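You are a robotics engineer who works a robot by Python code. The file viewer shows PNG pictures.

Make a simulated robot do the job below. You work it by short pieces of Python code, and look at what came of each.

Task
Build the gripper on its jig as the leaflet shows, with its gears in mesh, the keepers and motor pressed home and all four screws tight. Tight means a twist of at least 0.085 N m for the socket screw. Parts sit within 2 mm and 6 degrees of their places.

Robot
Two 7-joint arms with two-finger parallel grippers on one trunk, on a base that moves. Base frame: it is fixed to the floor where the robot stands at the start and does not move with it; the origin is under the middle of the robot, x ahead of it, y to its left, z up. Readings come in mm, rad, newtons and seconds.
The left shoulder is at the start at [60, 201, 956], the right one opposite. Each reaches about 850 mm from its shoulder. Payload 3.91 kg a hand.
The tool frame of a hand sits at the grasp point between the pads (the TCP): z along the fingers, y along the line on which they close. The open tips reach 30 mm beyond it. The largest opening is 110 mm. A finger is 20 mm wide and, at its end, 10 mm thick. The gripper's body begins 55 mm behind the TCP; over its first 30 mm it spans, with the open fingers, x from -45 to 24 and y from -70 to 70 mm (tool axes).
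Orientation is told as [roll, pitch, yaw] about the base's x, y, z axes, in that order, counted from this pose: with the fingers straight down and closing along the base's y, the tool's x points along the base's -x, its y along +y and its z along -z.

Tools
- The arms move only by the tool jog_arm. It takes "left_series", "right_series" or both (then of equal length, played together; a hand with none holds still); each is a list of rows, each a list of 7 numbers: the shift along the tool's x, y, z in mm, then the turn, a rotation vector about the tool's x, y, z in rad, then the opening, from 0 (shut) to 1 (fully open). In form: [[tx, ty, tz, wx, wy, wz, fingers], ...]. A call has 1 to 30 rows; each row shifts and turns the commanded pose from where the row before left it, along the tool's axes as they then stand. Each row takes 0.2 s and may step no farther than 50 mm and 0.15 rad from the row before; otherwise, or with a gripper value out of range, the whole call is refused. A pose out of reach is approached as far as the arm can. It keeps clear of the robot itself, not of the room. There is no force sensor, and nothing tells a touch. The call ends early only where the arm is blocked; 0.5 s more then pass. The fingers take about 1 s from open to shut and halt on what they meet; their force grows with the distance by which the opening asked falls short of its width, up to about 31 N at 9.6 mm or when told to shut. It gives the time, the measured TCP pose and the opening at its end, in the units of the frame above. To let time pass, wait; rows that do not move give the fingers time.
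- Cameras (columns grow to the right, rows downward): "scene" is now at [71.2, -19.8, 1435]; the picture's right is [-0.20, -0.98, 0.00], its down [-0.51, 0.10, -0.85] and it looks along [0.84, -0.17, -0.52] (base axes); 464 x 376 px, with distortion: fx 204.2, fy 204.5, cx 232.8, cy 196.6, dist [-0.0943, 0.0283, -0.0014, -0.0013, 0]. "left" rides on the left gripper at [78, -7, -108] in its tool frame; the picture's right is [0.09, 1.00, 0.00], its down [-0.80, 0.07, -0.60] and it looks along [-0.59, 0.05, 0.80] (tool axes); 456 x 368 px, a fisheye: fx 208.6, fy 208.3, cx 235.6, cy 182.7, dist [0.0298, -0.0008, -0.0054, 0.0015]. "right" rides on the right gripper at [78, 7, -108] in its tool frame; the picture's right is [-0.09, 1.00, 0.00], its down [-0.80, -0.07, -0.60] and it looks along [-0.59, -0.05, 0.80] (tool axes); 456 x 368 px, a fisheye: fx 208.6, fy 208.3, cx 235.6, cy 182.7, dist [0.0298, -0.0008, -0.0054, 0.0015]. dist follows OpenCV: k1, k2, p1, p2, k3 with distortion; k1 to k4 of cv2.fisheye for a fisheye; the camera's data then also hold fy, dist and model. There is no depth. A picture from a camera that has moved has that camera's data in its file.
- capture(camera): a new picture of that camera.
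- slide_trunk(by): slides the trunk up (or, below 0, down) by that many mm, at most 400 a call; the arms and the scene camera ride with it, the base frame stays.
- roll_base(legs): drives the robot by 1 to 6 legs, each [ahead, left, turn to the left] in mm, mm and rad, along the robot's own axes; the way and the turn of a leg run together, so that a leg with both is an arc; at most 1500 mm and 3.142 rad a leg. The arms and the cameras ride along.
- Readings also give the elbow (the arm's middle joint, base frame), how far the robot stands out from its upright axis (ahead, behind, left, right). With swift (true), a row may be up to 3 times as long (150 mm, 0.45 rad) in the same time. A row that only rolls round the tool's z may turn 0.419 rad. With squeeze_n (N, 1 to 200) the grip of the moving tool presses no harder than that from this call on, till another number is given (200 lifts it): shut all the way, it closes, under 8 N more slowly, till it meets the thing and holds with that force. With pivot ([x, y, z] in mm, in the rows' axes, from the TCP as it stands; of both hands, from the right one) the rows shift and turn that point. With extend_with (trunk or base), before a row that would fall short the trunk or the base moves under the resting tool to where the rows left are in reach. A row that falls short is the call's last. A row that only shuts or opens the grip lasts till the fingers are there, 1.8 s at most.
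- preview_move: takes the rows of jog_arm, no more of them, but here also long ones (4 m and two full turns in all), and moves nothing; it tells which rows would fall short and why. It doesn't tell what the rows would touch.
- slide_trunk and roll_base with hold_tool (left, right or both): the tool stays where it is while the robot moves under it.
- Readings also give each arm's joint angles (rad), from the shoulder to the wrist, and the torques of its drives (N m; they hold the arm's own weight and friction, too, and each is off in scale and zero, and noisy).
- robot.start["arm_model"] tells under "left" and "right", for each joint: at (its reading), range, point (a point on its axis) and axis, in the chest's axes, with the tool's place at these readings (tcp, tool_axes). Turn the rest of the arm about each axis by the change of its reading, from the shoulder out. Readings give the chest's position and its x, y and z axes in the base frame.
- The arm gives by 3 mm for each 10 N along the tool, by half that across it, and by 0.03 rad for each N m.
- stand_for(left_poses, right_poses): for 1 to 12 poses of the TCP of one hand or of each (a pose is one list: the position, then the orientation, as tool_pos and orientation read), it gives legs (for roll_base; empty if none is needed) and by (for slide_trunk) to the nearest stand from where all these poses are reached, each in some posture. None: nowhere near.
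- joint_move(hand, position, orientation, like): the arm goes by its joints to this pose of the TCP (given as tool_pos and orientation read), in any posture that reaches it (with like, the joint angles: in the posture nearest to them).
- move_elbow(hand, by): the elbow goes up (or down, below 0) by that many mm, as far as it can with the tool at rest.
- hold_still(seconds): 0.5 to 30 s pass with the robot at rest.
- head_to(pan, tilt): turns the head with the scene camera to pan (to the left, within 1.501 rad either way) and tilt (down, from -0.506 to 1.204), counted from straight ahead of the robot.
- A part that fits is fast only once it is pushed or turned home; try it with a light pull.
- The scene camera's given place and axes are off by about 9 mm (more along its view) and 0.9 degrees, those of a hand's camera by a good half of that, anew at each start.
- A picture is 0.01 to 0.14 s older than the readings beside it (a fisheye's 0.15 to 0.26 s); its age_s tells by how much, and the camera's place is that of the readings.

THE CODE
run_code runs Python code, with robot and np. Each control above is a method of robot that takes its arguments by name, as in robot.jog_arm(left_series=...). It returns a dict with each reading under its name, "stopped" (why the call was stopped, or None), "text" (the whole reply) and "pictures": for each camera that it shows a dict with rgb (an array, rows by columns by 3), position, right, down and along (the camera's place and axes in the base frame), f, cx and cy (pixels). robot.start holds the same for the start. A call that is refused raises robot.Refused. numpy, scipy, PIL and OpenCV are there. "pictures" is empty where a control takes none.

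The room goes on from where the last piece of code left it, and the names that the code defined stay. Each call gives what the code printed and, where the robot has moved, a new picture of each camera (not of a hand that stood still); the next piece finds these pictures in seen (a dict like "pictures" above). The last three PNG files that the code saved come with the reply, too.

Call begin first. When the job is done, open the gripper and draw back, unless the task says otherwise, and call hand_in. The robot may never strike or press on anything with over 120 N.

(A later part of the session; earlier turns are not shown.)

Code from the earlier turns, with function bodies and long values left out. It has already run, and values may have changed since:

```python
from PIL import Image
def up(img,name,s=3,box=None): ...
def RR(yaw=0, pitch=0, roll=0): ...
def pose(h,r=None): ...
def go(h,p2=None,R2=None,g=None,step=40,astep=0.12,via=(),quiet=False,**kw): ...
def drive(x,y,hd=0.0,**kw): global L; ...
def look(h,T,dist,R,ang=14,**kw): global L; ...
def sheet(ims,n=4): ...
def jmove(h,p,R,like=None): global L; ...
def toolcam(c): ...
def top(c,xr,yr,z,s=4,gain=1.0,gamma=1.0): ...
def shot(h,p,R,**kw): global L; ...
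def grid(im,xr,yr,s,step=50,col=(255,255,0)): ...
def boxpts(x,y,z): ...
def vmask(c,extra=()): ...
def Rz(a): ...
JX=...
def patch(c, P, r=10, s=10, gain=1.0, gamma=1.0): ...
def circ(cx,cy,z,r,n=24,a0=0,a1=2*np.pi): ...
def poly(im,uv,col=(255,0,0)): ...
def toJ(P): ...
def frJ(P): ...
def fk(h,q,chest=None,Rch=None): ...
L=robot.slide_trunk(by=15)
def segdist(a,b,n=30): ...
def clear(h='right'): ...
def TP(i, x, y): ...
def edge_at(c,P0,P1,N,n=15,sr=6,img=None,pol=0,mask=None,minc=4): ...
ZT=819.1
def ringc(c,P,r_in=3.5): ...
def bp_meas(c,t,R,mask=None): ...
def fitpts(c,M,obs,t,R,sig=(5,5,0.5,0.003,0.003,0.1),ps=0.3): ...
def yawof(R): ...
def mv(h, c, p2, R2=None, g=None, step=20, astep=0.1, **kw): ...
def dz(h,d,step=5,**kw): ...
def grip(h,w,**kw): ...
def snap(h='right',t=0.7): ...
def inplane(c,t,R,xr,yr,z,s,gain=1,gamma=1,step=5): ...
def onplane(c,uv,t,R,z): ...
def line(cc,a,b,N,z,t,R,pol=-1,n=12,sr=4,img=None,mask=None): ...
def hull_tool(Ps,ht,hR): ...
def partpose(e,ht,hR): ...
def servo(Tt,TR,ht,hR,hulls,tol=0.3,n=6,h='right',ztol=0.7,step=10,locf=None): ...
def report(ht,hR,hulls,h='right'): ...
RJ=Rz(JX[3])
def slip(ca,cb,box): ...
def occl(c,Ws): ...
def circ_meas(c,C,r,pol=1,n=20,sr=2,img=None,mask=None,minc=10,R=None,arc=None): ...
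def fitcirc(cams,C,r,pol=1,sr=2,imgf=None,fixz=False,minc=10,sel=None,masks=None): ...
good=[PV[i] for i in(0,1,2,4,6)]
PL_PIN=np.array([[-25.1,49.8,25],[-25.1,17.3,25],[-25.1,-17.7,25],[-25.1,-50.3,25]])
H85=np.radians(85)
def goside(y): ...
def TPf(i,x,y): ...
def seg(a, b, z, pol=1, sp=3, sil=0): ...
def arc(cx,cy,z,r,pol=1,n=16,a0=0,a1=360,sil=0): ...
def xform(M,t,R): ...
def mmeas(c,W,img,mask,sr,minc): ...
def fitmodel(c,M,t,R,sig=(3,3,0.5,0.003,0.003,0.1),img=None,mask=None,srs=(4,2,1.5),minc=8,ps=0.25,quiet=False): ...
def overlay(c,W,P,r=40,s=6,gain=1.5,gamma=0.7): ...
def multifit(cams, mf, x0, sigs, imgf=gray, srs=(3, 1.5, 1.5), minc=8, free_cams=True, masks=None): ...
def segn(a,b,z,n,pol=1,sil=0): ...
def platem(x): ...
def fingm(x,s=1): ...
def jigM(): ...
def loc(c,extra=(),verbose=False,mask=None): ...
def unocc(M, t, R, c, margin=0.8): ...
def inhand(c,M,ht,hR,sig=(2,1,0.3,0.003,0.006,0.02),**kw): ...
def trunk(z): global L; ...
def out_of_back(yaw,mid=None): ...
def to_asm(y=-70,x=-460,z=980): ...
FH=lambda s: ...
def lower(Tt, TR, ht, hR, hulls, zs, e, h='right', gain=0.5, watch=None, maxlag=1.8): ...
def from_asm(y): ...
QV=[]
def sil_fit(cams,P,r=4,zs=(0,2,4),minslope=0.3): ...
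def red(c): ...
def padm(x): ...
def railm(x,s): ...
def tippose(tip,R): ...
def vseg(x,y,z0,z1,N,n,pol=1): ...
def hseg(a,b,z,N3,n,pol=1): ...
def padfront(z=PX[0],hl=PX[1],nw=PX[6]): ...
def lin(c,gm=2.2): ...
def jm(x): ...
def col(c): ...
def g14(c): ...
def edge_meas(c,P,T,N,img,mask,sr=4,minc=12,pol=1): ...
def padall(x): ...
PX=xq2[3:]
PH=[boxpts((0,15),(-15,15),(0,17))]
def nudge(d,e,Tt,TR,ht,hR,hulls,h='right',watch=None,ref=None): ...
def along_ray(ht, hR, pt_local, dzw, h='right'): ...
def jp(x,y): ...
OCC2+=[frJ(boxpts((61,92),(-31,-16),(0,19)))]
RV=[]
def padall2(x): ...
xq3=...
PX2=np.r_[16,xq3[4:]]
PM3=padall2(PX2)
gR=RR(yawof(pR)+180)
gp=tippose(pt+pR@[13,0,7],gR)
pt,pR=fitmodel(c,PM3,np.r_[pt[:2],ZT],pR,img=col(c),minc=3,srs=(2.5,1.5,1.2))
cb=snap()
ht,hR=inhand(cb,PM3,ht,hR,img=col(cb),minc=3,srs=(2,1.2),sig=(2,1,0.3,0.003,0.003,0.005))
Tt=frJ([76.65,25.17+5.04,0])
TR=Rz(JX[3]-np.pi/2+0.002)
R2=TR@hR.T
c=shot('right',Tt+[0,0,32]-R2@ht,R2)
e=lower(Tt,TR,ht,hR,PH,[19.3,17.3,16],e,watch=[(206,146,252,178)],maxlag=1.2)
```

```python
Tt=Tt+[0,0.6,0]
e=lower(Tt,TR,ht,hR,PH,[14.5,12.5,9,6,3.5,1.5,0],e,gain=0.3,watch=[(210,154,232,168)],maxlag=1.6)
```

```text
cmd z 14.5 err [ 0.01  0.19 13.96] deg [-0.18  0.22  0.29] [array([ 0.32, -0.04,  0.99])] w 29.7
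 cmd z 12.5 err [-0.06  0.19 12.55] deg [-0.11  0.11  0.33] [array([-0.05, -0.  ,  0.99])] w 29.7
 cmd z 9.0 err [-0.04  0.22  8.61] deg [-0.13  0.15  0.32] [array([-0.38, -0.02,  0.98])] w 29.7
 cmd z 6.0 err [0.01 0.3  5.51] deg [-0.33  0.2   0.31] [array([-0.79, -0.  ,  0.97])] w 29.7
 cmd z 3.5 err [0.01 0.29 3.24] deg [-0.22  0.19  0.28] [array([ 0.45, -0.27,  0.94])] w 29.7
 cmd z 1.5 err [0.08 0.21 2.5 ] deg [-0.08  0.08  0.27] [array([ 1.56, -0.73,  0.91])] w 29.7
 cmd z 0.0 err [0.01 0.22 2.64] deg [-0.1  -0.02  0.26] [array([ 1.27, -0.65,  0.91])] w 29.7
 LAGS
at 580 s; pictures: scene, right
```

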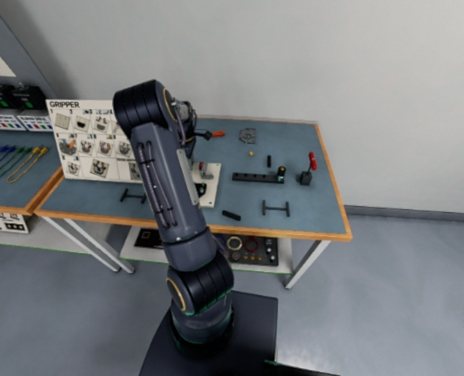

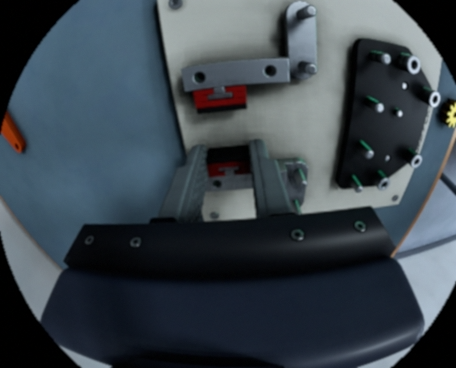

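```python
grip('right',42);dz('right',40,step=8)
OCC2+=[frJ(boxpts((61,92),(16,31),(0,19)))]
e=loc(look('right',frJ([70,0,18]),175,RR(0,-15),g=1),verbose=True)
Image.fromarray(inplane(e,JX[:3],RJ,(5,105),(-85,85),18.3,5,1.3,0.7,10)).save('b.png')
from_asm(-40)
go('right',[440,-20,1170],RR(0),quiet=True)
OV=[]
for T,R in [((510,-72,829),RR(0,0)),((510,-72,829),RR(75,0)),((510,-72,829),RR(-75,0))]:
    OV.append(look('right',T,165,R,ang=20));clear()
Image.fromarray(sheet([grid(top(c,(480,545),(-125,-30),829,6.4,1.3,0.7),(480,545),(-125,-30),6.4,10) for c in OV],3)).save('a.png')
```

```text
width 42.4
loc n 78 res 0.025 d [-0.08  0.1  -0.61  0.53  0.02 -0.26] sd [0.14 0.18 0.08]
chest z 1139.2 None
base (array([-321.819,  -41.724]), 1.483) None
base (array([-258.906,  -36.162]), 1.486) None
sh [ -52.    2. 1140.] el [  31. -137. 1437.] wr [ 308.    1. 1398.] leaflet dist upper/fore/hand [350, 326, 142] q [0.098, -0.4, -0.902, 1.644, -0.496, 1.443, 0.466] chest z 1140.0
sh [ -51.    2. 1140.] el [ 243. -150. 1205.] wr [ 525.  -86. 1088.] leaflet dist upper/fore/hand [270, 234, 282] q [-1.129, -1.056, -2.121, 0.897, -0.944, 1.182, 0.225] chest z 1140.1
sh [ -51.    2. 1140.] el [ 245. -152. 1192.] wr [ 525.  -62. 1088.] leaflet dist upper/fore/hand [266, 222, 267] q [-1.133, -1.093, -1.997, 0.923, -1.075, 1.229, -1.0] chest z 1139.6
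sh [ -51.    2. 1140.] el [ 233. -157. 1230.] wr [ 503.  -92. 1088.] leaflet dist upper/fore/hand [285, 237, 269] q [-1.077, -0.984, -2.194, 1.038, -0.859, 1.105, 1.541] chest z 1139.6
at 608 s; pictures: scene, right, left, b.png, a.png
```

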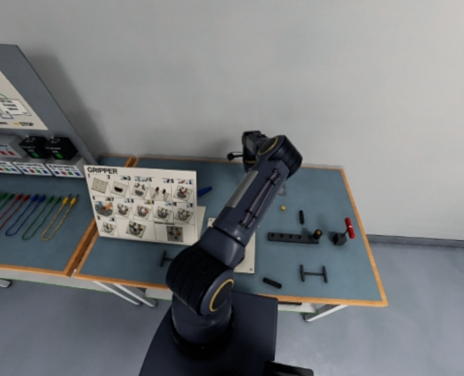

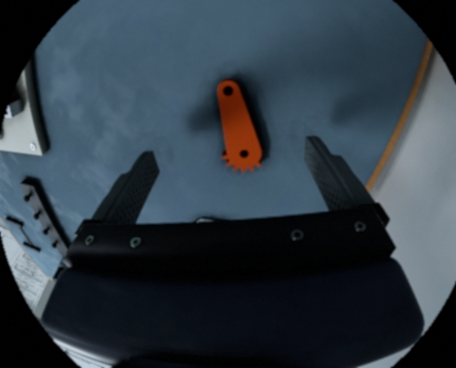

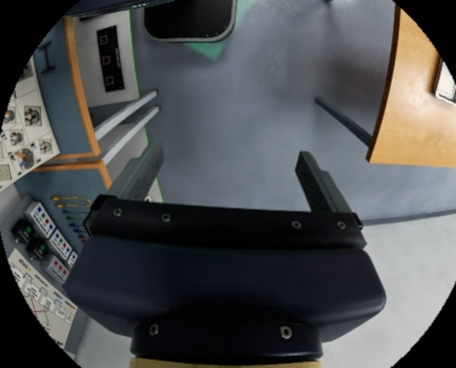

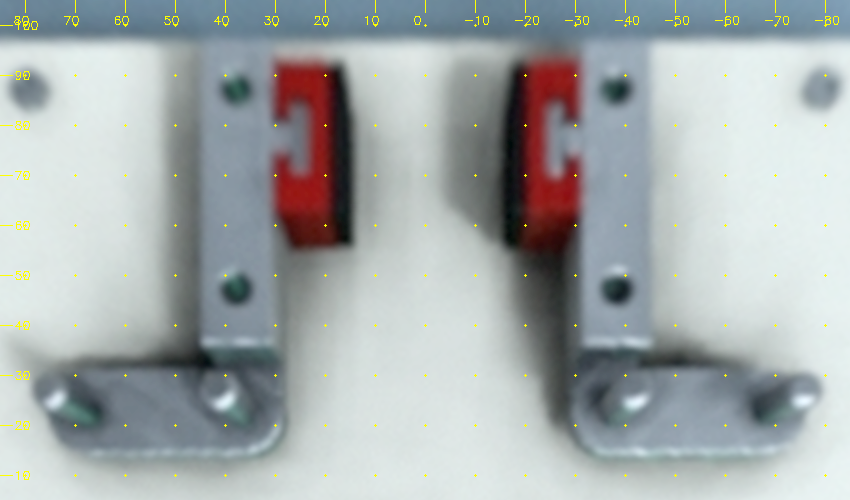

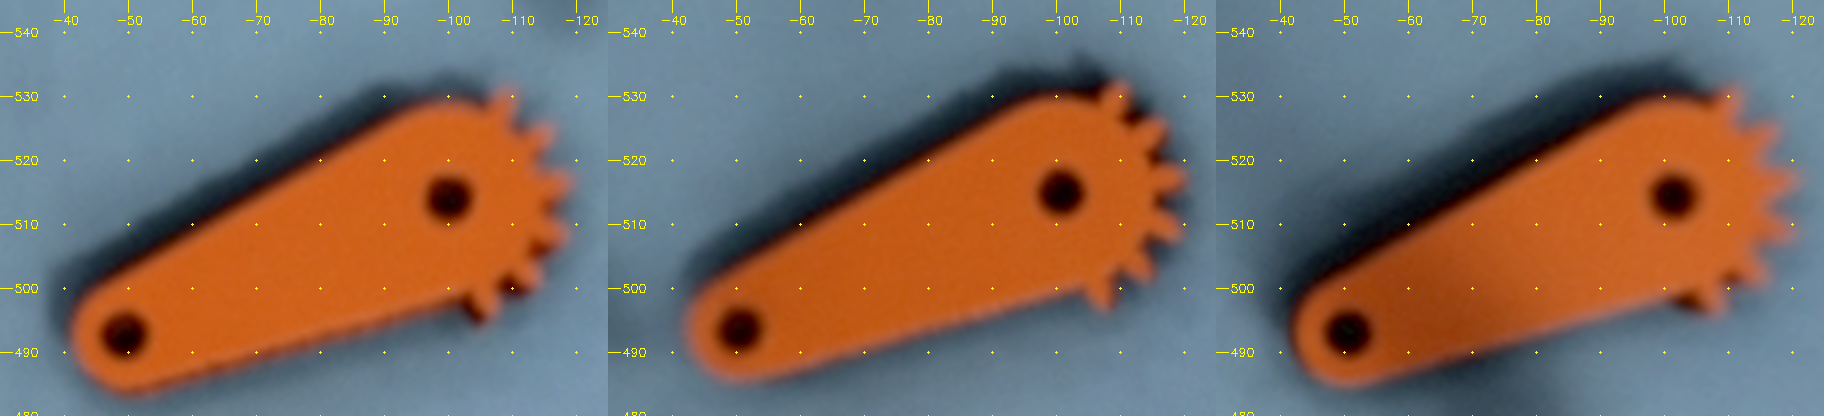

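```python
def armm(x,s=1,teeth=True):
    z,Lh,rh,R1,R2,ph=x
    al=np.arcsin((R1-R2)/Lh);n=np.array([np.sin(al),np.cos(al)])
    a=R1*n;b=np.array([Lh,0])+R2*n;m=np.array([1,-1]);d=(b-a)/np.linalg.norm(b-a)
    M=[arc(0,0,z,rh,-1),arc(Lh,0,z,rh,-1),segn(b,a+d*3,z,14,1,1),segn((a+d*3)*m,b*m,z,14,1,1),arc(Lh,0,z,R2,1,9,-75,75,1)]
    if teeth:
        for k in range(6):
            A=s*np.radians(ph+k*360/14);Rk=Rz(A)[:2,:2]
            for sg in(1,-1):
                p,q=Rk@np.array([18.3,sg*1.25]),Rk@np.array([17,sg*1.8])
                M.append(segn(p,q,z,2,1,1) if sg>0 else segn(q,p,z,2,1,1))
    return np.concatenate(M)
def orange(c):
    r=col(c);return r[...,0]-0.5*r[...,2]
xo,OVc=multifit(OV,lambda x:xform(armm(x[3:]),np.array([x[0],x[1],ZT]),Rz(x[2])),[514.3,-100.3,np.radians(113),11,54,3.7,15,8,90],np.array([2,2,.05,2,1,1,1,1,3]),imgf=col,minc=6,srs=(3,1.5,1.2));print(xo,np.degrees(xo[2]))
go('right',[420,-40,1120],RR(0),quiet=True)
jmove('right',[400,-30,1180],RR(30),[1.5,0.1,0,1.3,0,1.4,-0.5]);clear()
```

```text
multi n [68, 67, 66] res 0.06476532524538263
[ 514.244 -100.496    1.97    10.515   54.723    3.742   14.704    7.922   88.142] 112.8747001727925
jm [ 400.4  -30.6 1180.8] [30.1  0.1  0.3] [1.573, 0.101, 0.017, 1.307, -0.005, 1.388, -0.597] None
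sh [ -52.    3. 1140.] el [  95.  -11. 1444.] wr [ 401.  -33. 1385.] leaflet dist upper/fore/hand [350, 336, 183] q [1.573, 0.101, 0.017, 1.307, -0.005, 1.388, -0.597] chest z 1139.5
at 615 s; pictures: scene, right
```

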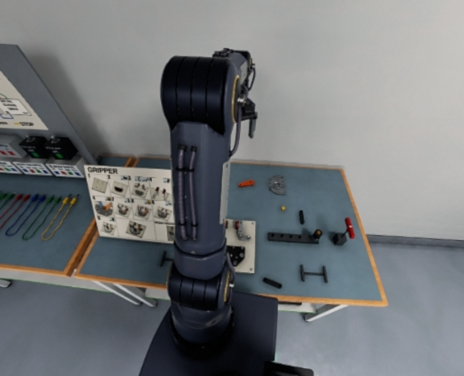

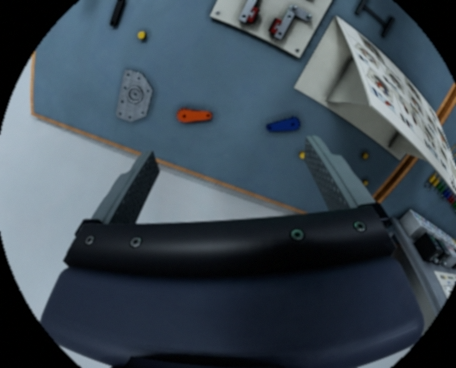

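```python
ZB=819.6
AX=np.array([10,54.3,3.72,14.6,7.87,88.1]);AMo=armm(AX,1)
def pick(M,pt,pR,grasp,yawoff,open_w,pitch=0,hover=28,imgf=col,sq=None,zt=None,minc=4,pre=True,sigyaw=0.1):
    zt=ZB if zt is None else zt
    def gpose():
        gR=RR(yawof(pR)+yawoff,pitch);return tippose(pt+pR@np.array(grasp,float),gR),gR
    gp,gR=gpose()
    if pre: go('right',gp+[0,0,hover+50],gR,g=open_w/110,quiet=True)
    go('right',gp+[0,0,hover],gR,g=open_w/110,quiet=True);c1=snap()
    p0=pt.copy();pt,pR=fitmodel(c1,M,np.r_[pt[:2],zt],Rz(np.radians(yawof(pR))),img=imgf(c1),minc=minc,srs=(4,2,1.2),sig=(3,3,.5,.002,.002,sigyaw))
    I,_,_=mmeas(c1,xform(M,pt,pR),imgf(c1),vmask(c1),1.2,minc)
    assert len(I)>0.4*len(M) and np.linalg.norm(pt-p0)<4,('part not found',len(I),pt-p0)
    gp,gR=gpose();mv('right',c1,gp,gR,step=8);c2=snap();clear()
    pt,pR=fitmodel(c2,M,np.r_[pt[:2],zt],Rz(np.radians(yawof(pR))),img=imgf(c2),minc=minc,srs=(2.5,1.5,1.2),sig=(3,3,.5,.002,.002,sigyaw))
    ht=c2['tR'].T@(pt-c2['tp']);hR=c2['tR'].T@pR;print('before grip',ht.round(2),c2['tp'].round(1))
    grip('right',0,**({} if sq is None else dict(squeeze_n=sq)));dz('right',30);cb=snap()
    return ht,hR,c1,c2,cb
pt=np.array([*xo[:2],ZB]);pR=Rz(xo[2])
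go('right',[490,-60,1000],RR(90),quiet=True)
ht,hR,c1,c2,cb=pick(AMo,pt,pR,[25,0,2.5],0,48)
ht,hR=inhand(cb,AMo,ht,hR,img=col(cb),minc=4,srs=(3,1.5,1.2),sig=(2,2,0.3,0.003,0.003,0.05))
Image.fromarray(overlay(toolcam(cb),xform(unocc(AMo,ht,hR,cb),ht,hR),ht+hR@[20,0,10],45,7,1.3,0.7)).save('a.png')
x,_=multifit(OV+[c1,c2],lambda x:xform(armm(x[3:]),np.array([x[0],x[1],ZT]),Rz(x[2])),xo,np.array([2,2,.05,2,1,1,1,1,3]),imgf=col,minc=6,srs=(3,1.5,1.2));print(x)
```

```text
fit n 79/93 res 0.09 d [-0.75 -0.17  0.62] [ 0.02 -0.   -0.07]
sh [ -51.    3. 1140.] el [ 260.  -65. 1251.] wr [ 504.  -78. 1057.] leaflet dist upper/fore/hand [231, 193, 262] q [1.723, 0.885, 0.199, 1.023, -0.175, 0.897, -2.026] chest z 1139.5
fit n 79/93 res 0.10 d [ 1.35 -0.3   0.72] [ 0.46 -0.01  0.02]
before grip [25.58 -0.29 32.63] [504.7 -77.5 853. ]
width 24.3
fit n 74/90 res 0.13 d [0.26 0.88 0.06] [ 0.03 -0.04  0.44]
in hand [25.83  0.59 32.69] [-0.22 -0.46 -0.44]
multi n [68, 67, 66, 79, 79] res 0.07756975881240413
[ 514.274 -100.521    1.969   10.078   54.896    3.753   14.75     7.933   88.209]
at 626 s; pictures: scene, right, a.png
```

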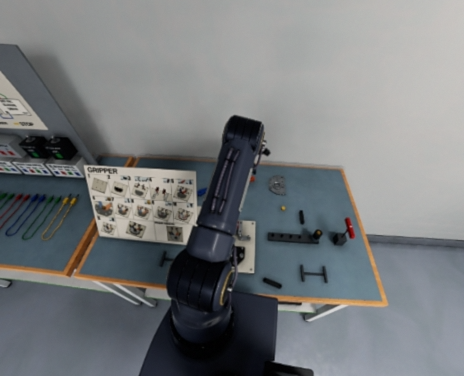

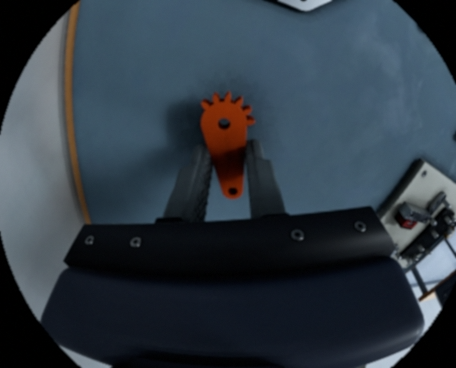

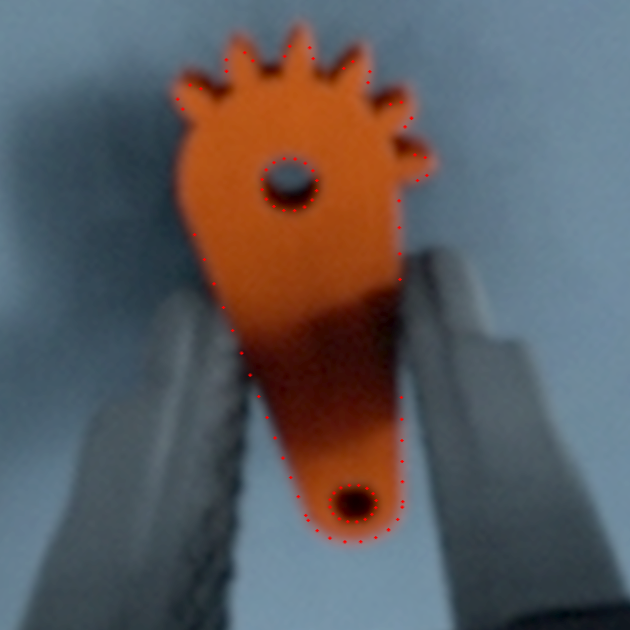

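```python
AX=np.array([10,54.9,3.75,14.75,7.93,88.2]);AMo=armm(AX,1)
ht[2]=33.7;ht,hR=inhand(cb,AMo,ht,RR(0).T,img=col(cb),minc=4,srs=(3,1.5,1.2),sig=(2,2,0.5,0.003,0.003,0.05))
go('right',[470,-60,1060],RR(60),quiet=True);go('right',[330,-60,1190],RR(0),quiet=True)
to_asm(y=-160,x=-440)
def two_pin_target(A,B,Lh,z):
    A=frJ([*A,z]);B=frJ([*B,z]);u=(B-A)/np.linalg.norm(B-A)
    return (A+B)/2-u*Lh/2,Rz(np.arctan2(u[1],u[0]))
AH=[np.r_[circ(0,0,0,20),circ(0,0,10,20),circ(55,0,0,8),circ(55,0,10,8)]]
Tt,TR=two_pin_target((-25.1,-17.7),(24.8,-38.0),54.9,8);R2=TR@hR.T
c=shot('right',Tt+[0,0,35]-R2@ht,R2);clear()
t,R=inhand(c,AMo,ht,hR,img=col(c),minc=4,srs=(2,1.2),sig=(2,2,0.5,0.003,0.003,0.05))
for y in(70.3,37.9,-37.9,-70.3):
    C,r,n,m=fitcirc([QV[i] for i in(1,3,4,6)],frJ([24.8,y,25.5]),3.4,0,sr=1.5,imgf=g14,minc=5);print('foot pin',toJ(C).round(2),round(r,2),n,round(m,2))
for P in PL_PIN:
    C,r,n,m=fitcirc(good,frJ([*P[:2],24.2]),3.5,1,sr=1.5,imgf=g14);print('plate pin',toJ(C).round(2),round(r,2),n,round(m,2))
```

```text
fit n 72/88 res 0.12 d [-0.25 -0.03 -0.23] [ 0.03 -0.13  0.47]
in hand [25.59  0.56 33.47] [-0.03 -0.13 -0.47]
base (array([-442.387, -162.943]), 1.483) None
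chest z 981.3 None
[ 145.738 -184.986 1031.7  ]
sh [-237. -122.  981.] el [ -77. -125. 1279.] wr [ 178.  -58. 1114.] leaflet dist upper/fore/hand [470, 199, 153] q [1.344, 0.143, 0.072, 1.656, -0.12, 1.014, 0.627] chest z 981.2
fit n 74/88 res 0.11 d [-0.02 -0.23  0.08] [-0.04 -0.   -0.22]
in hand [25.56  0.33 33.55] [ 0.01 -0.13 -0.25]
foot pin [24.79 72.33 24.18] 3.43 48 0.1
foot pin [24.9  39.71 24.07] 3.49 72 0.15
foot pin [ 25.25 -38.66  26.17] 3.4 38 0.17
foot pin [ 24.35 -72.17  22.74] 4.22 52 0.33
plate pin [-25.18  49.9   24.35] 3.6 91 0.19
plate pin [-25.09  17.29  24.22] 3.62 100 0.16
plate pin [-25.13 -17.76  24.16] 3.46 100 0.16
plate pin [-25.28 -50.54  23.66] 3.13 91 0.18
at 637 s; pictures: scene, right, left
```

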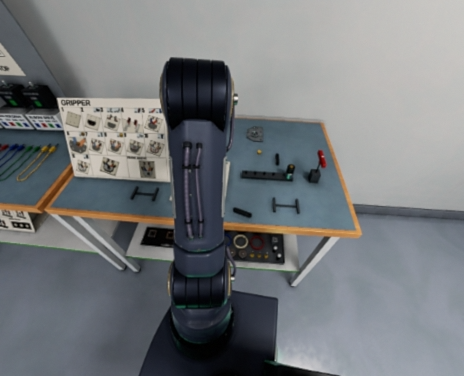

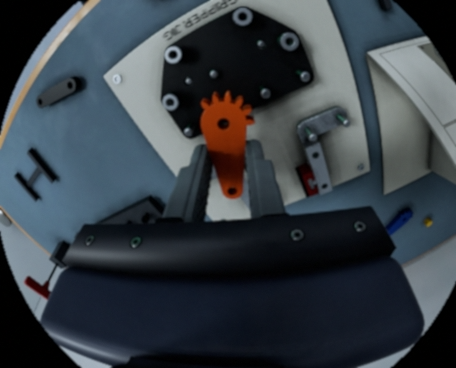

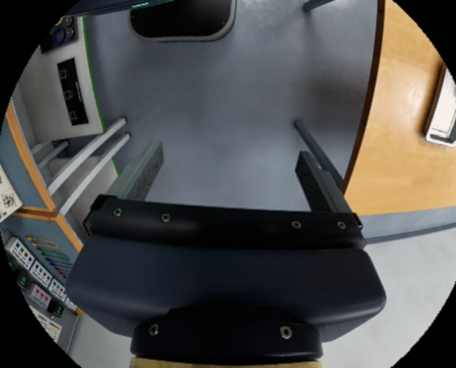

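```python
ims=[];FPIN=[]
for y in(72.1,39.6,-39.6,-72.1):
    C,r,n,m=fitcirc([QV[i] for i in(1,3,4,6)],frJ([24.9,y,24.2]),3.45,0,sr=1.2,imgf=g14,minc=5,fixz=True);print('foot pin',toJ(C).round(2),round(r,2),n,round(m,2));FPIN.append(toJ(C))
    for i in(0,1,2,4,5,6):
        im,to,_=patch(QV[i],frJ([24.9,y,18]),13,7,1.3,0.7)
        for z in(8,24.2): poly(im,to(circ(*frJ([24.9,y,z]),3.5)))
        ims.append(im)
Image.fromarray(sheet(ims,6)).save('a.png')
```

```text
foot pin [24.79 72.31 24.2 ] 3.43 50 0.11
foot pin [24.91 39.68 24.2 ] 3.49 72 0.14
foot pin [ 25.21 -39.33  24.2 ] 3.47 49 0.2
foot pin [ 24.92 -72.41  24.2 ] 3.4 51 0.27
at 637 s; pictures: a.png
```

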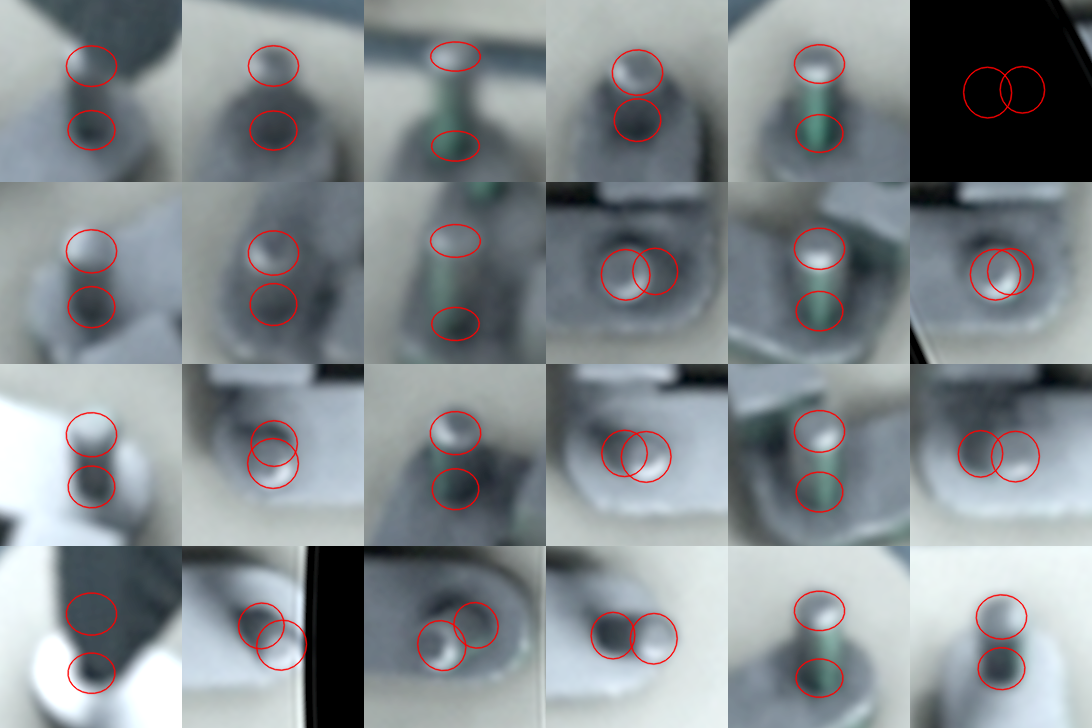

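```python
ht,hR=t,R
Tt,TR=two_pin_target((-25.1,-17.75),(25.0,-39.7),54.9,8)
e=servo(Tt+[0,0,20],TR,ht,hR,AH,tol=0.35,n=4)
W=[(200,90,250,112),(220,180,246,200)]
e=lower(Tt,TR,ht,hR,AH,[18,16,14.5,12,8,4,1,-1],e,gain=0.4,maxlag=1.6)
t,R=inhand(e,AMo,ht,hR,img=col(e),minc=4,srs=(2,1.2),sig=(2,2,0.5,0.01,0.01,0.05))
```

```text
err [-1.33  2.18 15.44] deg [0.3  0.22 1.83] sd [0.09 0.15 0.07]
 err [-0.21 -0.6  -0.06] deg [-0.29 -0.04 -0.02] sd [0.07 0.17 0.08]
 err [-0.23 -0.59 -0.06] deg [-0.3  -0.05 -0.01] sd [0.07 0.16 0.07]
 err [-0.15  0.13 -0.55] deg [0.29 0.07 0.02] sd [0.08 0.12 0.06]
 cmd z 18.0 err [ 0.52  0.77 18.67] deg [0.24 0.05 0.02]  w 24.3
 cmd z 16.0 err [ 0.12  0.07 16.53] deg [0.25 0.08 0.01]  w 24.3
 cmd z 14.5 err [-0.09  0.02 15.38] deg [ 0.24 -0.   -0.03]  w 24.3
 cmd z 12.0 err [-0.2   0.01 12.77] deg [ 0.25  0.03 -0.01]  w 24.3
 cmd z 8.0 err [0.54 0.19 8.43] deg [ 0.26  0.11 -0.  ]  w 24.3
 cmd z 4.0 err [-0.17  0.08  5.08] deg [0.26 0.1  0.01]  w 24.3
 cmd z 1.0 err [-0.18  0.19  1.65] deg [0.25 0.1  0.  ]  w 24.3
 cmd z -1.0 err [-0.17 -0.4  -0.34] deg [ 0.24  0.09 -0.  ]  w 24.3
fit n 60/89 res 0.15 d [ 0.31  0.19 -0.18] [-0.89 -0.23  0.21]
in hand [25.87  0.51 33.37] [ 0.91 -0.36 -0.46]
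at 652 s; pictures: scene, right
```

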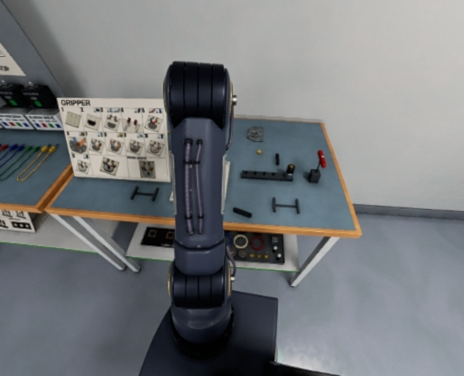

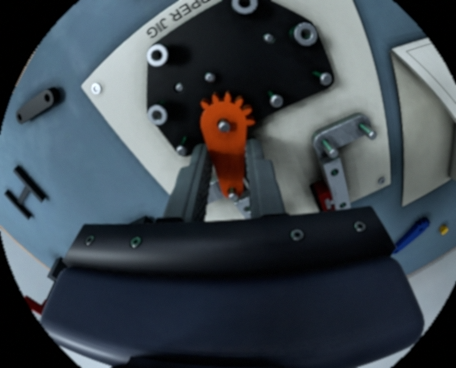

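```python
e=lower(Tt,TR,ht,hR,AH,[-2],e,gain=0)
grip('right',36);dz('right',40,step=8)
OCC2+=[AH[0]@TR.T+Tt];ORG=(Tt.copy(),TR.copy())
e=loc(snap(),verbose=True);t,R=fitmodel(e,AMo,Tt,TR,img=col(e),sig=(1,1,2,.01,.01,.02),srs=(2,1.2));print(toJ(t),yawof(R))
def from_asm(y):
    p,R=pose('right')
    go('right',[175,-60,1035],RR(0),via=[([p[0],min(p[1],-20),max(p[2],950)],None)],quiet=True)
    trunk(1138);goside(y)
    p=pose('right')[0];sy=fk('right',L['right_joint angles'])[2][1][1]
    if L['right_joint angles'][0]<1.0 or abs(L['right_joint angles'][2])>0.5:
        jmove('right',[380,sy,1220],RR(0),[1.45,0.1,0,1.3,0,1.4,0])
    clear()
from_asm(0)
go('right',[470,60,1170],RR(0),quiet=True);go('right',[480,90,1020],RR(0),quiet=True);clear()
c=shot('right',[500,110,920],RR(0),g=1);clear()
Image.fromarray(grid(top(c,(400,490),(60,170),829,6,2,0.7),(400,490),(60,170),6,10)).save('a.png')
```

```text
cmd z -2.0 err [ 0.11 -0.16 -0.36] deg [ 0.16  0.13 -0.04]  w 24.3
width 36.4
loc n 121 res 0.044 d [-0.26 -0.16 -0.24  0.12  0.51  0.01] sd [0.09 0.13 0.07]
fit n 60/93 res 0.12 d [-0.1  -0.22 -0.25] [ 0.12  0.15 -0.14]
[-25.294 -17.934   7.747] -23.76615943152965
chest z 1137.2 None
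base (array([-318.116,    0.124]), 1.484) None
base (array([-261.074,    1.937]), 1.482) None
sh [ -56.   41. 1136.] el [  57.   29. 1455.] wr [ 355.   99. 1395.] leaflet dist upper/fore/hand [343, 312, 114] q [1.312, -0.01, 0.058, 1.44, -0.105, 1.375, 0.23] chest z 1136.2
sh [ -58.   43. 1136.] el [ 199.   53. 1356.] wr [ 479.   90. 1224.] leaflet dist upper/fore/hand [280, 198, 170] q [1.365, 0.517, -0.007, 1.147, -0.068, 1.134, 0.122] chest z 1136.1
sh [ -58.   43. 1136.] el [ 240.   70. 1294.] wr [ 498.  111. 1124.] leaflet dist upper/fore/hand [218, 136, 189] q [1.332, 0.74, -0.028, 1.066, -0.073, 0.997, 0.162] chest z 1136.1
at 669 s; pictures: scene, right, left, a.png
```

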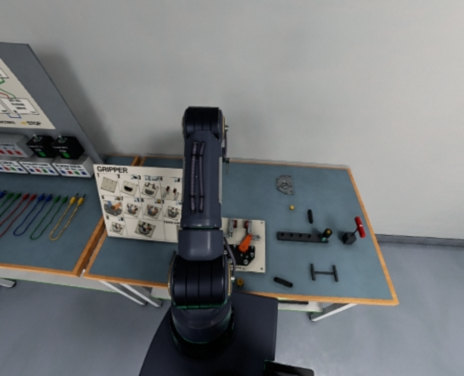

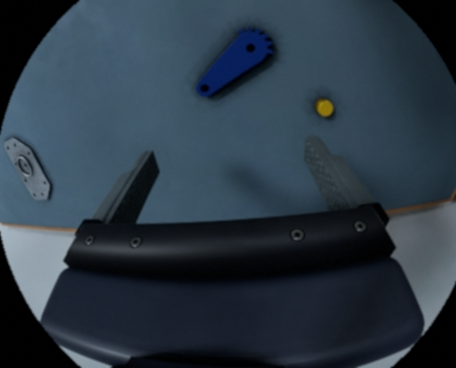

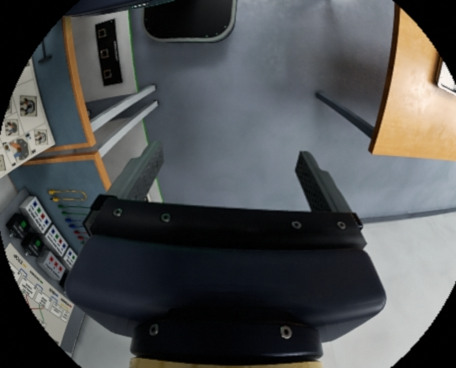

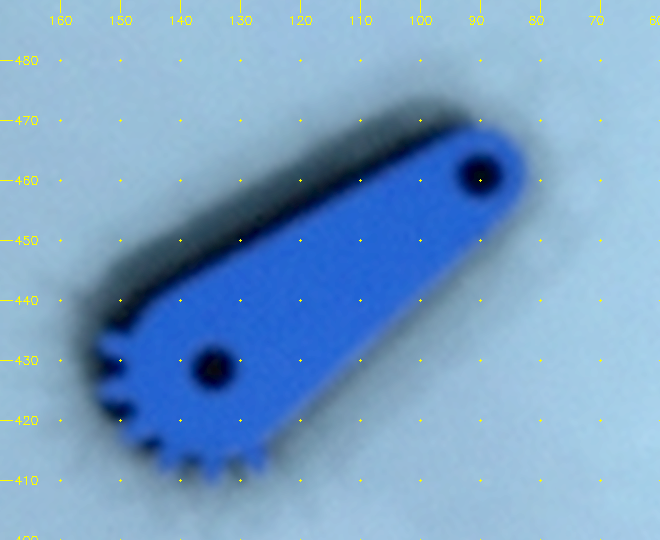

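```python
AMb=armm(np.r_[AX[:5],101.1],-1)
pt,pR=fitmodel(c,AMb,np.array([428.7,134.5,819.2]),Rz(np.radians(-54)),img=col(c),minc=4)
go('right',[470,112,920],RR(-54),quiet=True)
ht,hR,c1,c2,cb=pick(AMb,pt,pR,[25,0,2.5],0,48,zt=819.2,pre=False)
ht,hR=inhand(cb,AMb,ht,RR(0).T,img=col(cb),minc=4,srs=(3,1.5,1.2),sig=(2,2,0.5,0.003,0.003,0.05))
Image.fromarray(overlay(toolcam(cb),xform(unocc(AMb,ht,hR,cb),ht,hR),ht+hR@[20,0,10],45,6,1.6,0.7)).save('a.png')
```

```text
fit n 93/93 res 0.07 d [-0.13 -0.07 -0.22] [0.02 0.02 0.04]
fit n 80/93 res 0.14 d [-0.06  0.   -0.42] [-0.01 -0.03  0.01]
sh [ -58.   43. 1136.] el [ 238.   96. 1291.] wr [ 442.  113. 1056.] leaflet dist upper/fore/hand [215, 81, 136] q [1.22, 0.759, -0.201, 1.335, 0.103, 0.714, 1.011] chest z 1136.1
fit n 81/93 res 0.16 d [ 0.79 -0.29 -0.02] [-0.02 -0.03  0.01]
before grip [24.72  0.61 32.45] [443.5 113.6 851.5]
width 24.2
fit n 68/86 res 0.13 d [ 0.07 -0.37 -0.03] [-0.04 -0.36  0.03]
in hand [24.79  0.23 32.43] [ 0.04 -0.36 -0.03]
at 679 s; pictures: scene, right, a.png
```

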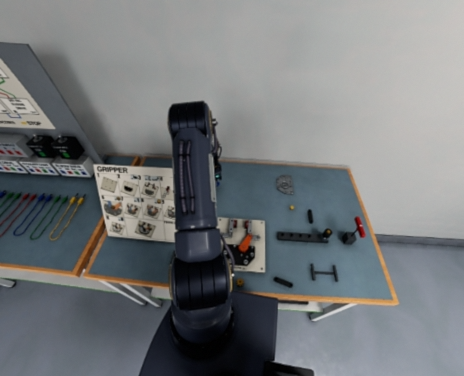

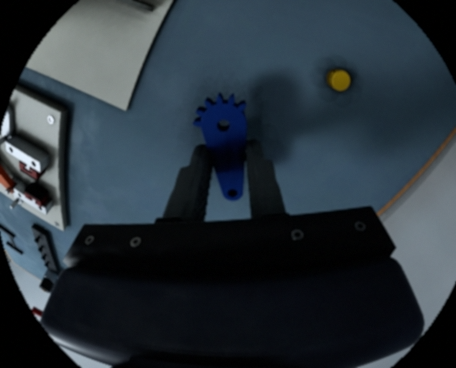

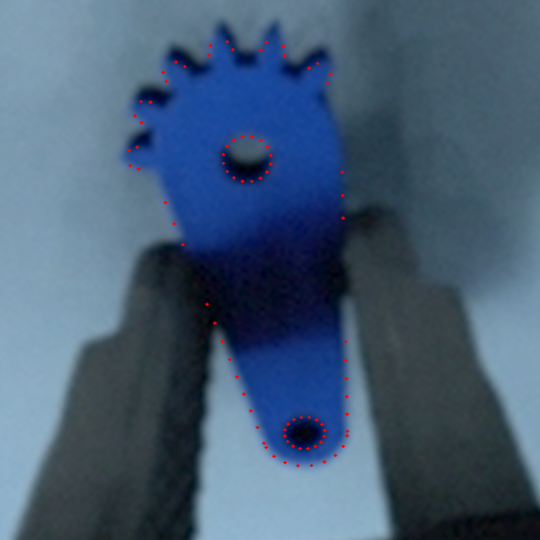

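```python
go('right',[480,60,1190],RR(-10),via=[([470,100,960],None)],quiet=True);go('right',[340,30,1200],RR(24),quiet=True)
to_asm(y=-160,x=-440)
Tt,TR=two_pin_target((-25.1,17.3),(24.9,39.68),54.9,8);R2=TR@hR.T
c=shot('right',Tt+[0,0,35]-R2@ht,R2);clear()
ht,hR=inhand(c,AMb,ht,hR,img=col(c),minc=4,srs=(2,1.2),sig=(2,2,0.5,0.003,0.003,0.05))
e=servo(Tt+[0,0,20],TR,ht,hR,AH,tol=0.35,n=4)
e=lower(Tt,TR,ht,hR,AH,[18,16,14,11.5,9.5,7,4,1,-1],e,gain=0.4,maxlag=1.7)
t,R=inhand(e,AMb,ht,hR,img=col(e),minc=4,srs=(2,1.2),sig=(2,2,0.5,0.01,0.01,0.05))
up(e['rgb'][60:215,130:310],'a.png',5)
```

```text
base (array([-440.275, -160.691]), 1.478) None
chest z 979.8 None
[ 162.028 -132.76  1045.5  ]
sh [-235. -121.  980.] el [ -66. -113. 1272.] wr [ 178.   -4. 1111.] leaflet dist upper/fore/hand [466, 160, 102] q [1.169, 0.185, 0.04, 1.618, -0.182, 1.031, 0.0] chest z 979.8
fit n 68/86 res 0.12 d [-0.16  0.03  0.2 ] [-0.   -0.08  0.01]
in hand [24.63  0.26 32.63] [ 0.04 -0.43 -0.04]
 err [-0.12 -0.35 14.56] deg [ 0.06 -0.06 -0.15] sd [0.09 0.16 0.08]
 err [-0.04 -0.09 -0.35] deg [ 0.09 -0.04 -0.15] sd [0.08 0.14 0.08]
 cmd z 18.0 err [ 0.52  0.82 18.42] deg [ 0.07 -0.05 -0.16]  w 24.2
 cmd z 16.0 err [ 0.12  0.23 16.21] deg [ 0.1  -0.06 -0.16]  w 24.2
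 cmd z 14.0 err [ 0.41 -0.11 13.82] deg [0.01 0.34 0.26]  w 24.2
 cmd z 11.5 err [ 0.36  0.07 11.99] deg [-0.    0.15  0.17]  w 24.2
 cmd z 9.5 err [ 0.34  0.24 10.34] deg [-0.02  0.12  0.15]  w 24.2
 cmd z 7.0 err [0.37 0.11 7.83] deg [0.1  0.13 0.27]  w 24.2
 cmd z 4.0 err [0.34 0.   4.4 ] deg [0.1  0.13 0.26]  w 24.2
 cmd z 1.0 err [0.31 0.03 1.52] deg [ 0.13 -0.07  0.22]  w 24.2
 cmd z -1.0 err [ 0.33  0.08 -0.35] deg [ 0.15 -0.04  0.24]  w 24.2
fit n 49/86 res 0.18 d [ 0.61  0.04 -0.09] [0.28 0.2  0.01]
in hand [25.24  0.3  32.54] [-0.24 -0.24 -0.05]
at 704 s; pictures: scene, right, left, a.png
```

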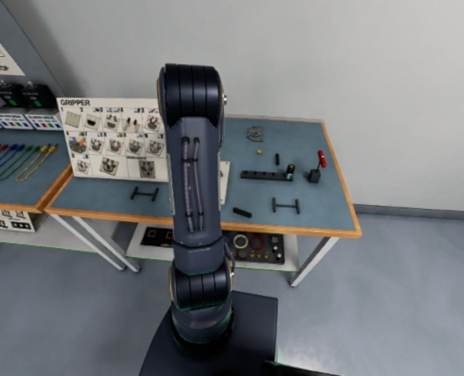

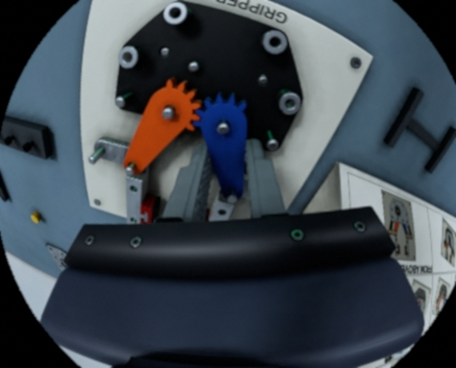

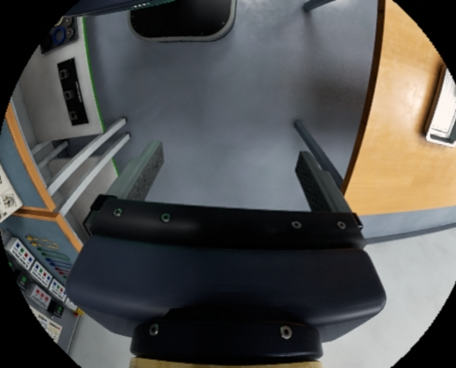

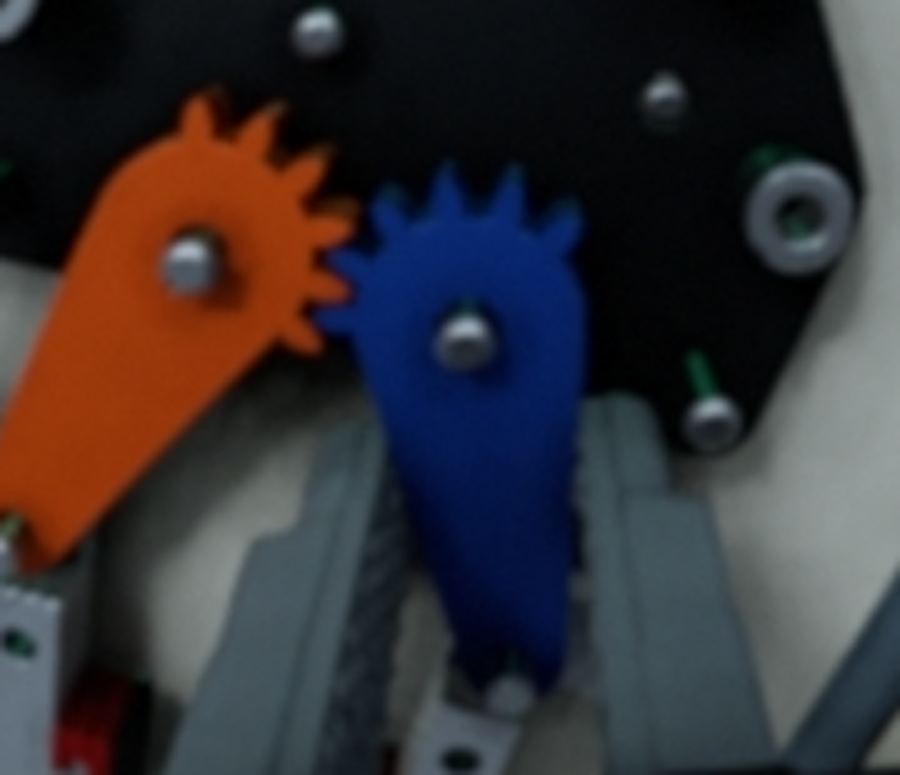

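```python
e=lower(Tt,TR,ht,hR,AH,[-2],e,gain=0)
grip('right',34);dz('right',40,step=8)
OCC2+=[AH[0]@TR.T+Tt];BLU=(Tt.copy(),TR.copy())
e=loc(snap(),verbose=True);t,R=fitmodel(e,AMb,Tt,TR,img=col(e),sig=(1,1,2,.01,.01,.02),srs=(2,1.2));print(toJ(t),yawof(R))
go('right',[150,-60,930],RR(0),g=1,quiet=True);drive(-520,-160,H85)
GV=[]
for R in (RR(0,0),RR(80,0),RR(-80,0),RR(0,-20)):
    GV.append(loc(look('right',(35,-35,829),165,R,ang=16),verbose=True));clear()
Image.fromarray(sheet([grid(top(c,(5,60),(-60,-5),829,8,1.3,0.7),(5,60),(-60,-5),8,10) for c in GV],4)).save('a.png')
```

```text
cmd z -2.0 err [ 0.31  0.11 -0.53] deg [0.14 0.11 0.16]  w 24.2
width 33.9
loc n 114 res 0.083 d [-0.87  0.16 -0.3   0.93  0.44  0.02] sd [0.1  0.28 0.12]
fit n 51/93 res 0.09 d [-0.25  0.27 -0.11] [-0.2   0.41 -0.91]
[-25.403  17.544   7.889] 23.2377048136537
base (array([-519.959, -162.508]), 1.485) None
loc n 42 res 0.054 d [-0.65 -0.48 -0.67  0.05  0.07 -0.47] sd [0.11 0.2  0.18]
sh [-315. -121.  980.] el [-170. -122. 1286.] wr [  62.  -48. 1091.] leaflet dist upper/fore/hand [534, 258, 180] q [1.182, 0.098, -0.061, 1.819, -0.138, 0.899, 0.307] chest z 980.1
loc n 102 res 0.083 d [-0.41 -0.26 -0.9   1.66  0.19 -0.17] sd [0.07 0.23 0.38]
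sh [-315. -121.  980.] el [-167. -120. 1284.] wr [  54.  -12. 1091.] leaflet dist upper/fore/hand [533, 246, 159] q [1.164, 0.11, 0.04, 1.819, -0.197, 0.908, -0.941] chest z 980.1
loc n 70 res 0.073 d [-0.18 -0.8  -0.46  0.03  0.53  0.48] sd [0.06 0.18 0.21]
sh [-315. -121.  980.] el [-199. -131. 1298.] wr [  24.  -64. 1091.] leaflet dist upper/fore/hand [537, 294, 212] q [1.08, 0.0, -0.183, 1.965, -0.141, 0.841, 1.689] chest z 980.1
loc n 62 res 0.072 d [ 0.4   0.04 -0.27  0.53  0.08 -0.26] sd [0.14 0.25 0.15]
sh [-315. -121.  980.] el [-228. -143. 1306.] wr [ -30.  -48. 1084.] leaflet dist upper/fore/hand [537, 324, 194] q [1.108, -0.094, -0.047, 2.145, -0.532, 0.482, 0.719] chest z 980.1
at 725 s; pictures: scene, right, left, a.png
```

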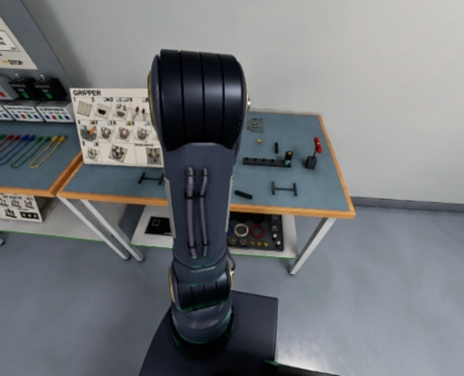

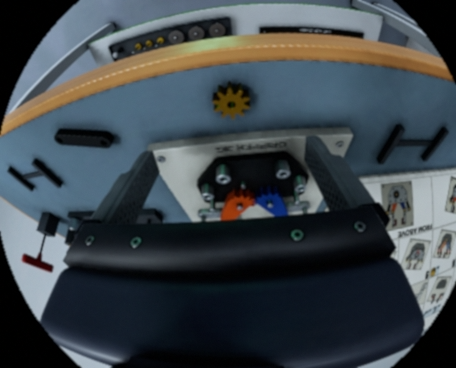

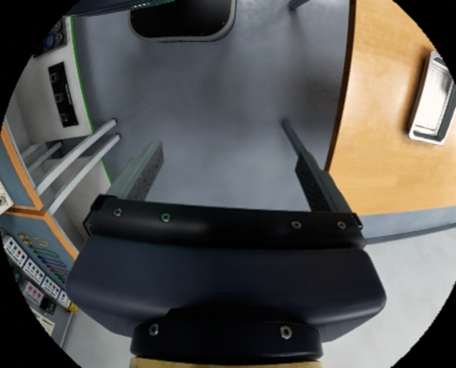

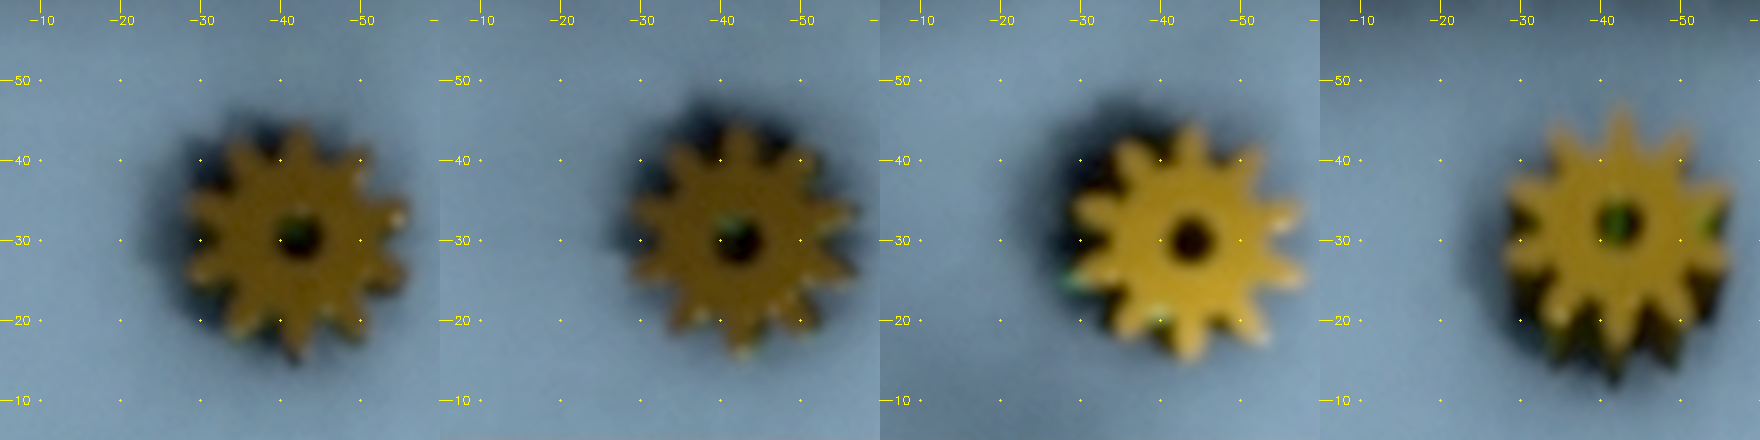

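```python
def pinm(x):
    z,rh,w1,w2,rr=x;M=[arc(0,0,z,rh,-1)]
    for k in range(10):
        Rk=Rz(np.radians(36*k))[:2,:2]
        for sg in(1,-1):
            p,q=Rk@np.array([13.4,sg*w1]),Rk@np.array([11.6,sg*w2])
            M.append(segn(p,q,z,2,1,1) if sg>0 else segn(q,p,z,2,1,1))
        M.append(arc(0,0,z,rr,1,1,36*k+18,36*k+18,1))
    return np.concatenate(M)
xg,_=multifit(GV,lambda x:xform(pinm(x[3:]),np.array([x[0],x[1],ZT]),Rz(x[2])),[30,-42.7,np.radians(-1),12,3,1.3,2,9.7],np.array([2,2,.05,2,1,1,1,1]),imgf=col,minc=6,srs=(2,1.2),free_cams=False);print(xg,np.degrees(xg[2]))
GM=pinm(xg[3:]);pt=np.array([*xg[:2],ZT]);pR=Rz(xg[2])
ht,hR,c1,c2,cb=pick(GM,pt,pR,[-3,0,3.5],0,46,zt=ZT,pre=False)
ht,hR=inhand(cb,GM,ht,hR,img=col(cb),minc=4,srs=(2,1.2),sig=(2,2,0.4,0.003,0.003,0.08))
Image.fromarray(np.hstack([overlay(toolcam(cb),xform(unocc(GM,ht,hR,cb),ht,hR),ht+hR@[0,0,10],24,12,1.6,0.7),patch(GV[2],pt+[0,0,12],8,36,1.3,0.7)[0]])).save('a.png')
```

```text
multi n [43, 43, 44, 42] res 0.27817580373202905
[ 29.689 -42.594  -0.013  13.088   3.046   1.114   1.604   9.681] -0.7168158008716575
fit n 42/66 res 0.10 d [-0.07  0.22  0.13] [ 0.01 -0.01  0.07]
sh [-315. -121.  980.] el [-173. -119. 1287.] wr [  27.  -43. 1059.] leaflet dist upper/fore/hand [535, 267, 188] q [1.087, 0.093, -0.131, 1.974, -0.157, 0.75, 0.375] chest z 980.1
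fit n 41/66 res 0.10 d [1.28 0.37 0.13] [-0.   -0.01  0.12]
before grip [-3.69 -0.08 35.15] [ 27.2 -41.9 854.4]
width 26.9
fit n 37/64 res 0.15 d [ 0.26  0.37 -0.07] [-0.   -0.02  0.03]
in hand [-3.43  0.28 35.08] [-0.08 -0.    0.12]
at 732 s; pictures: scene, right, a.png
```

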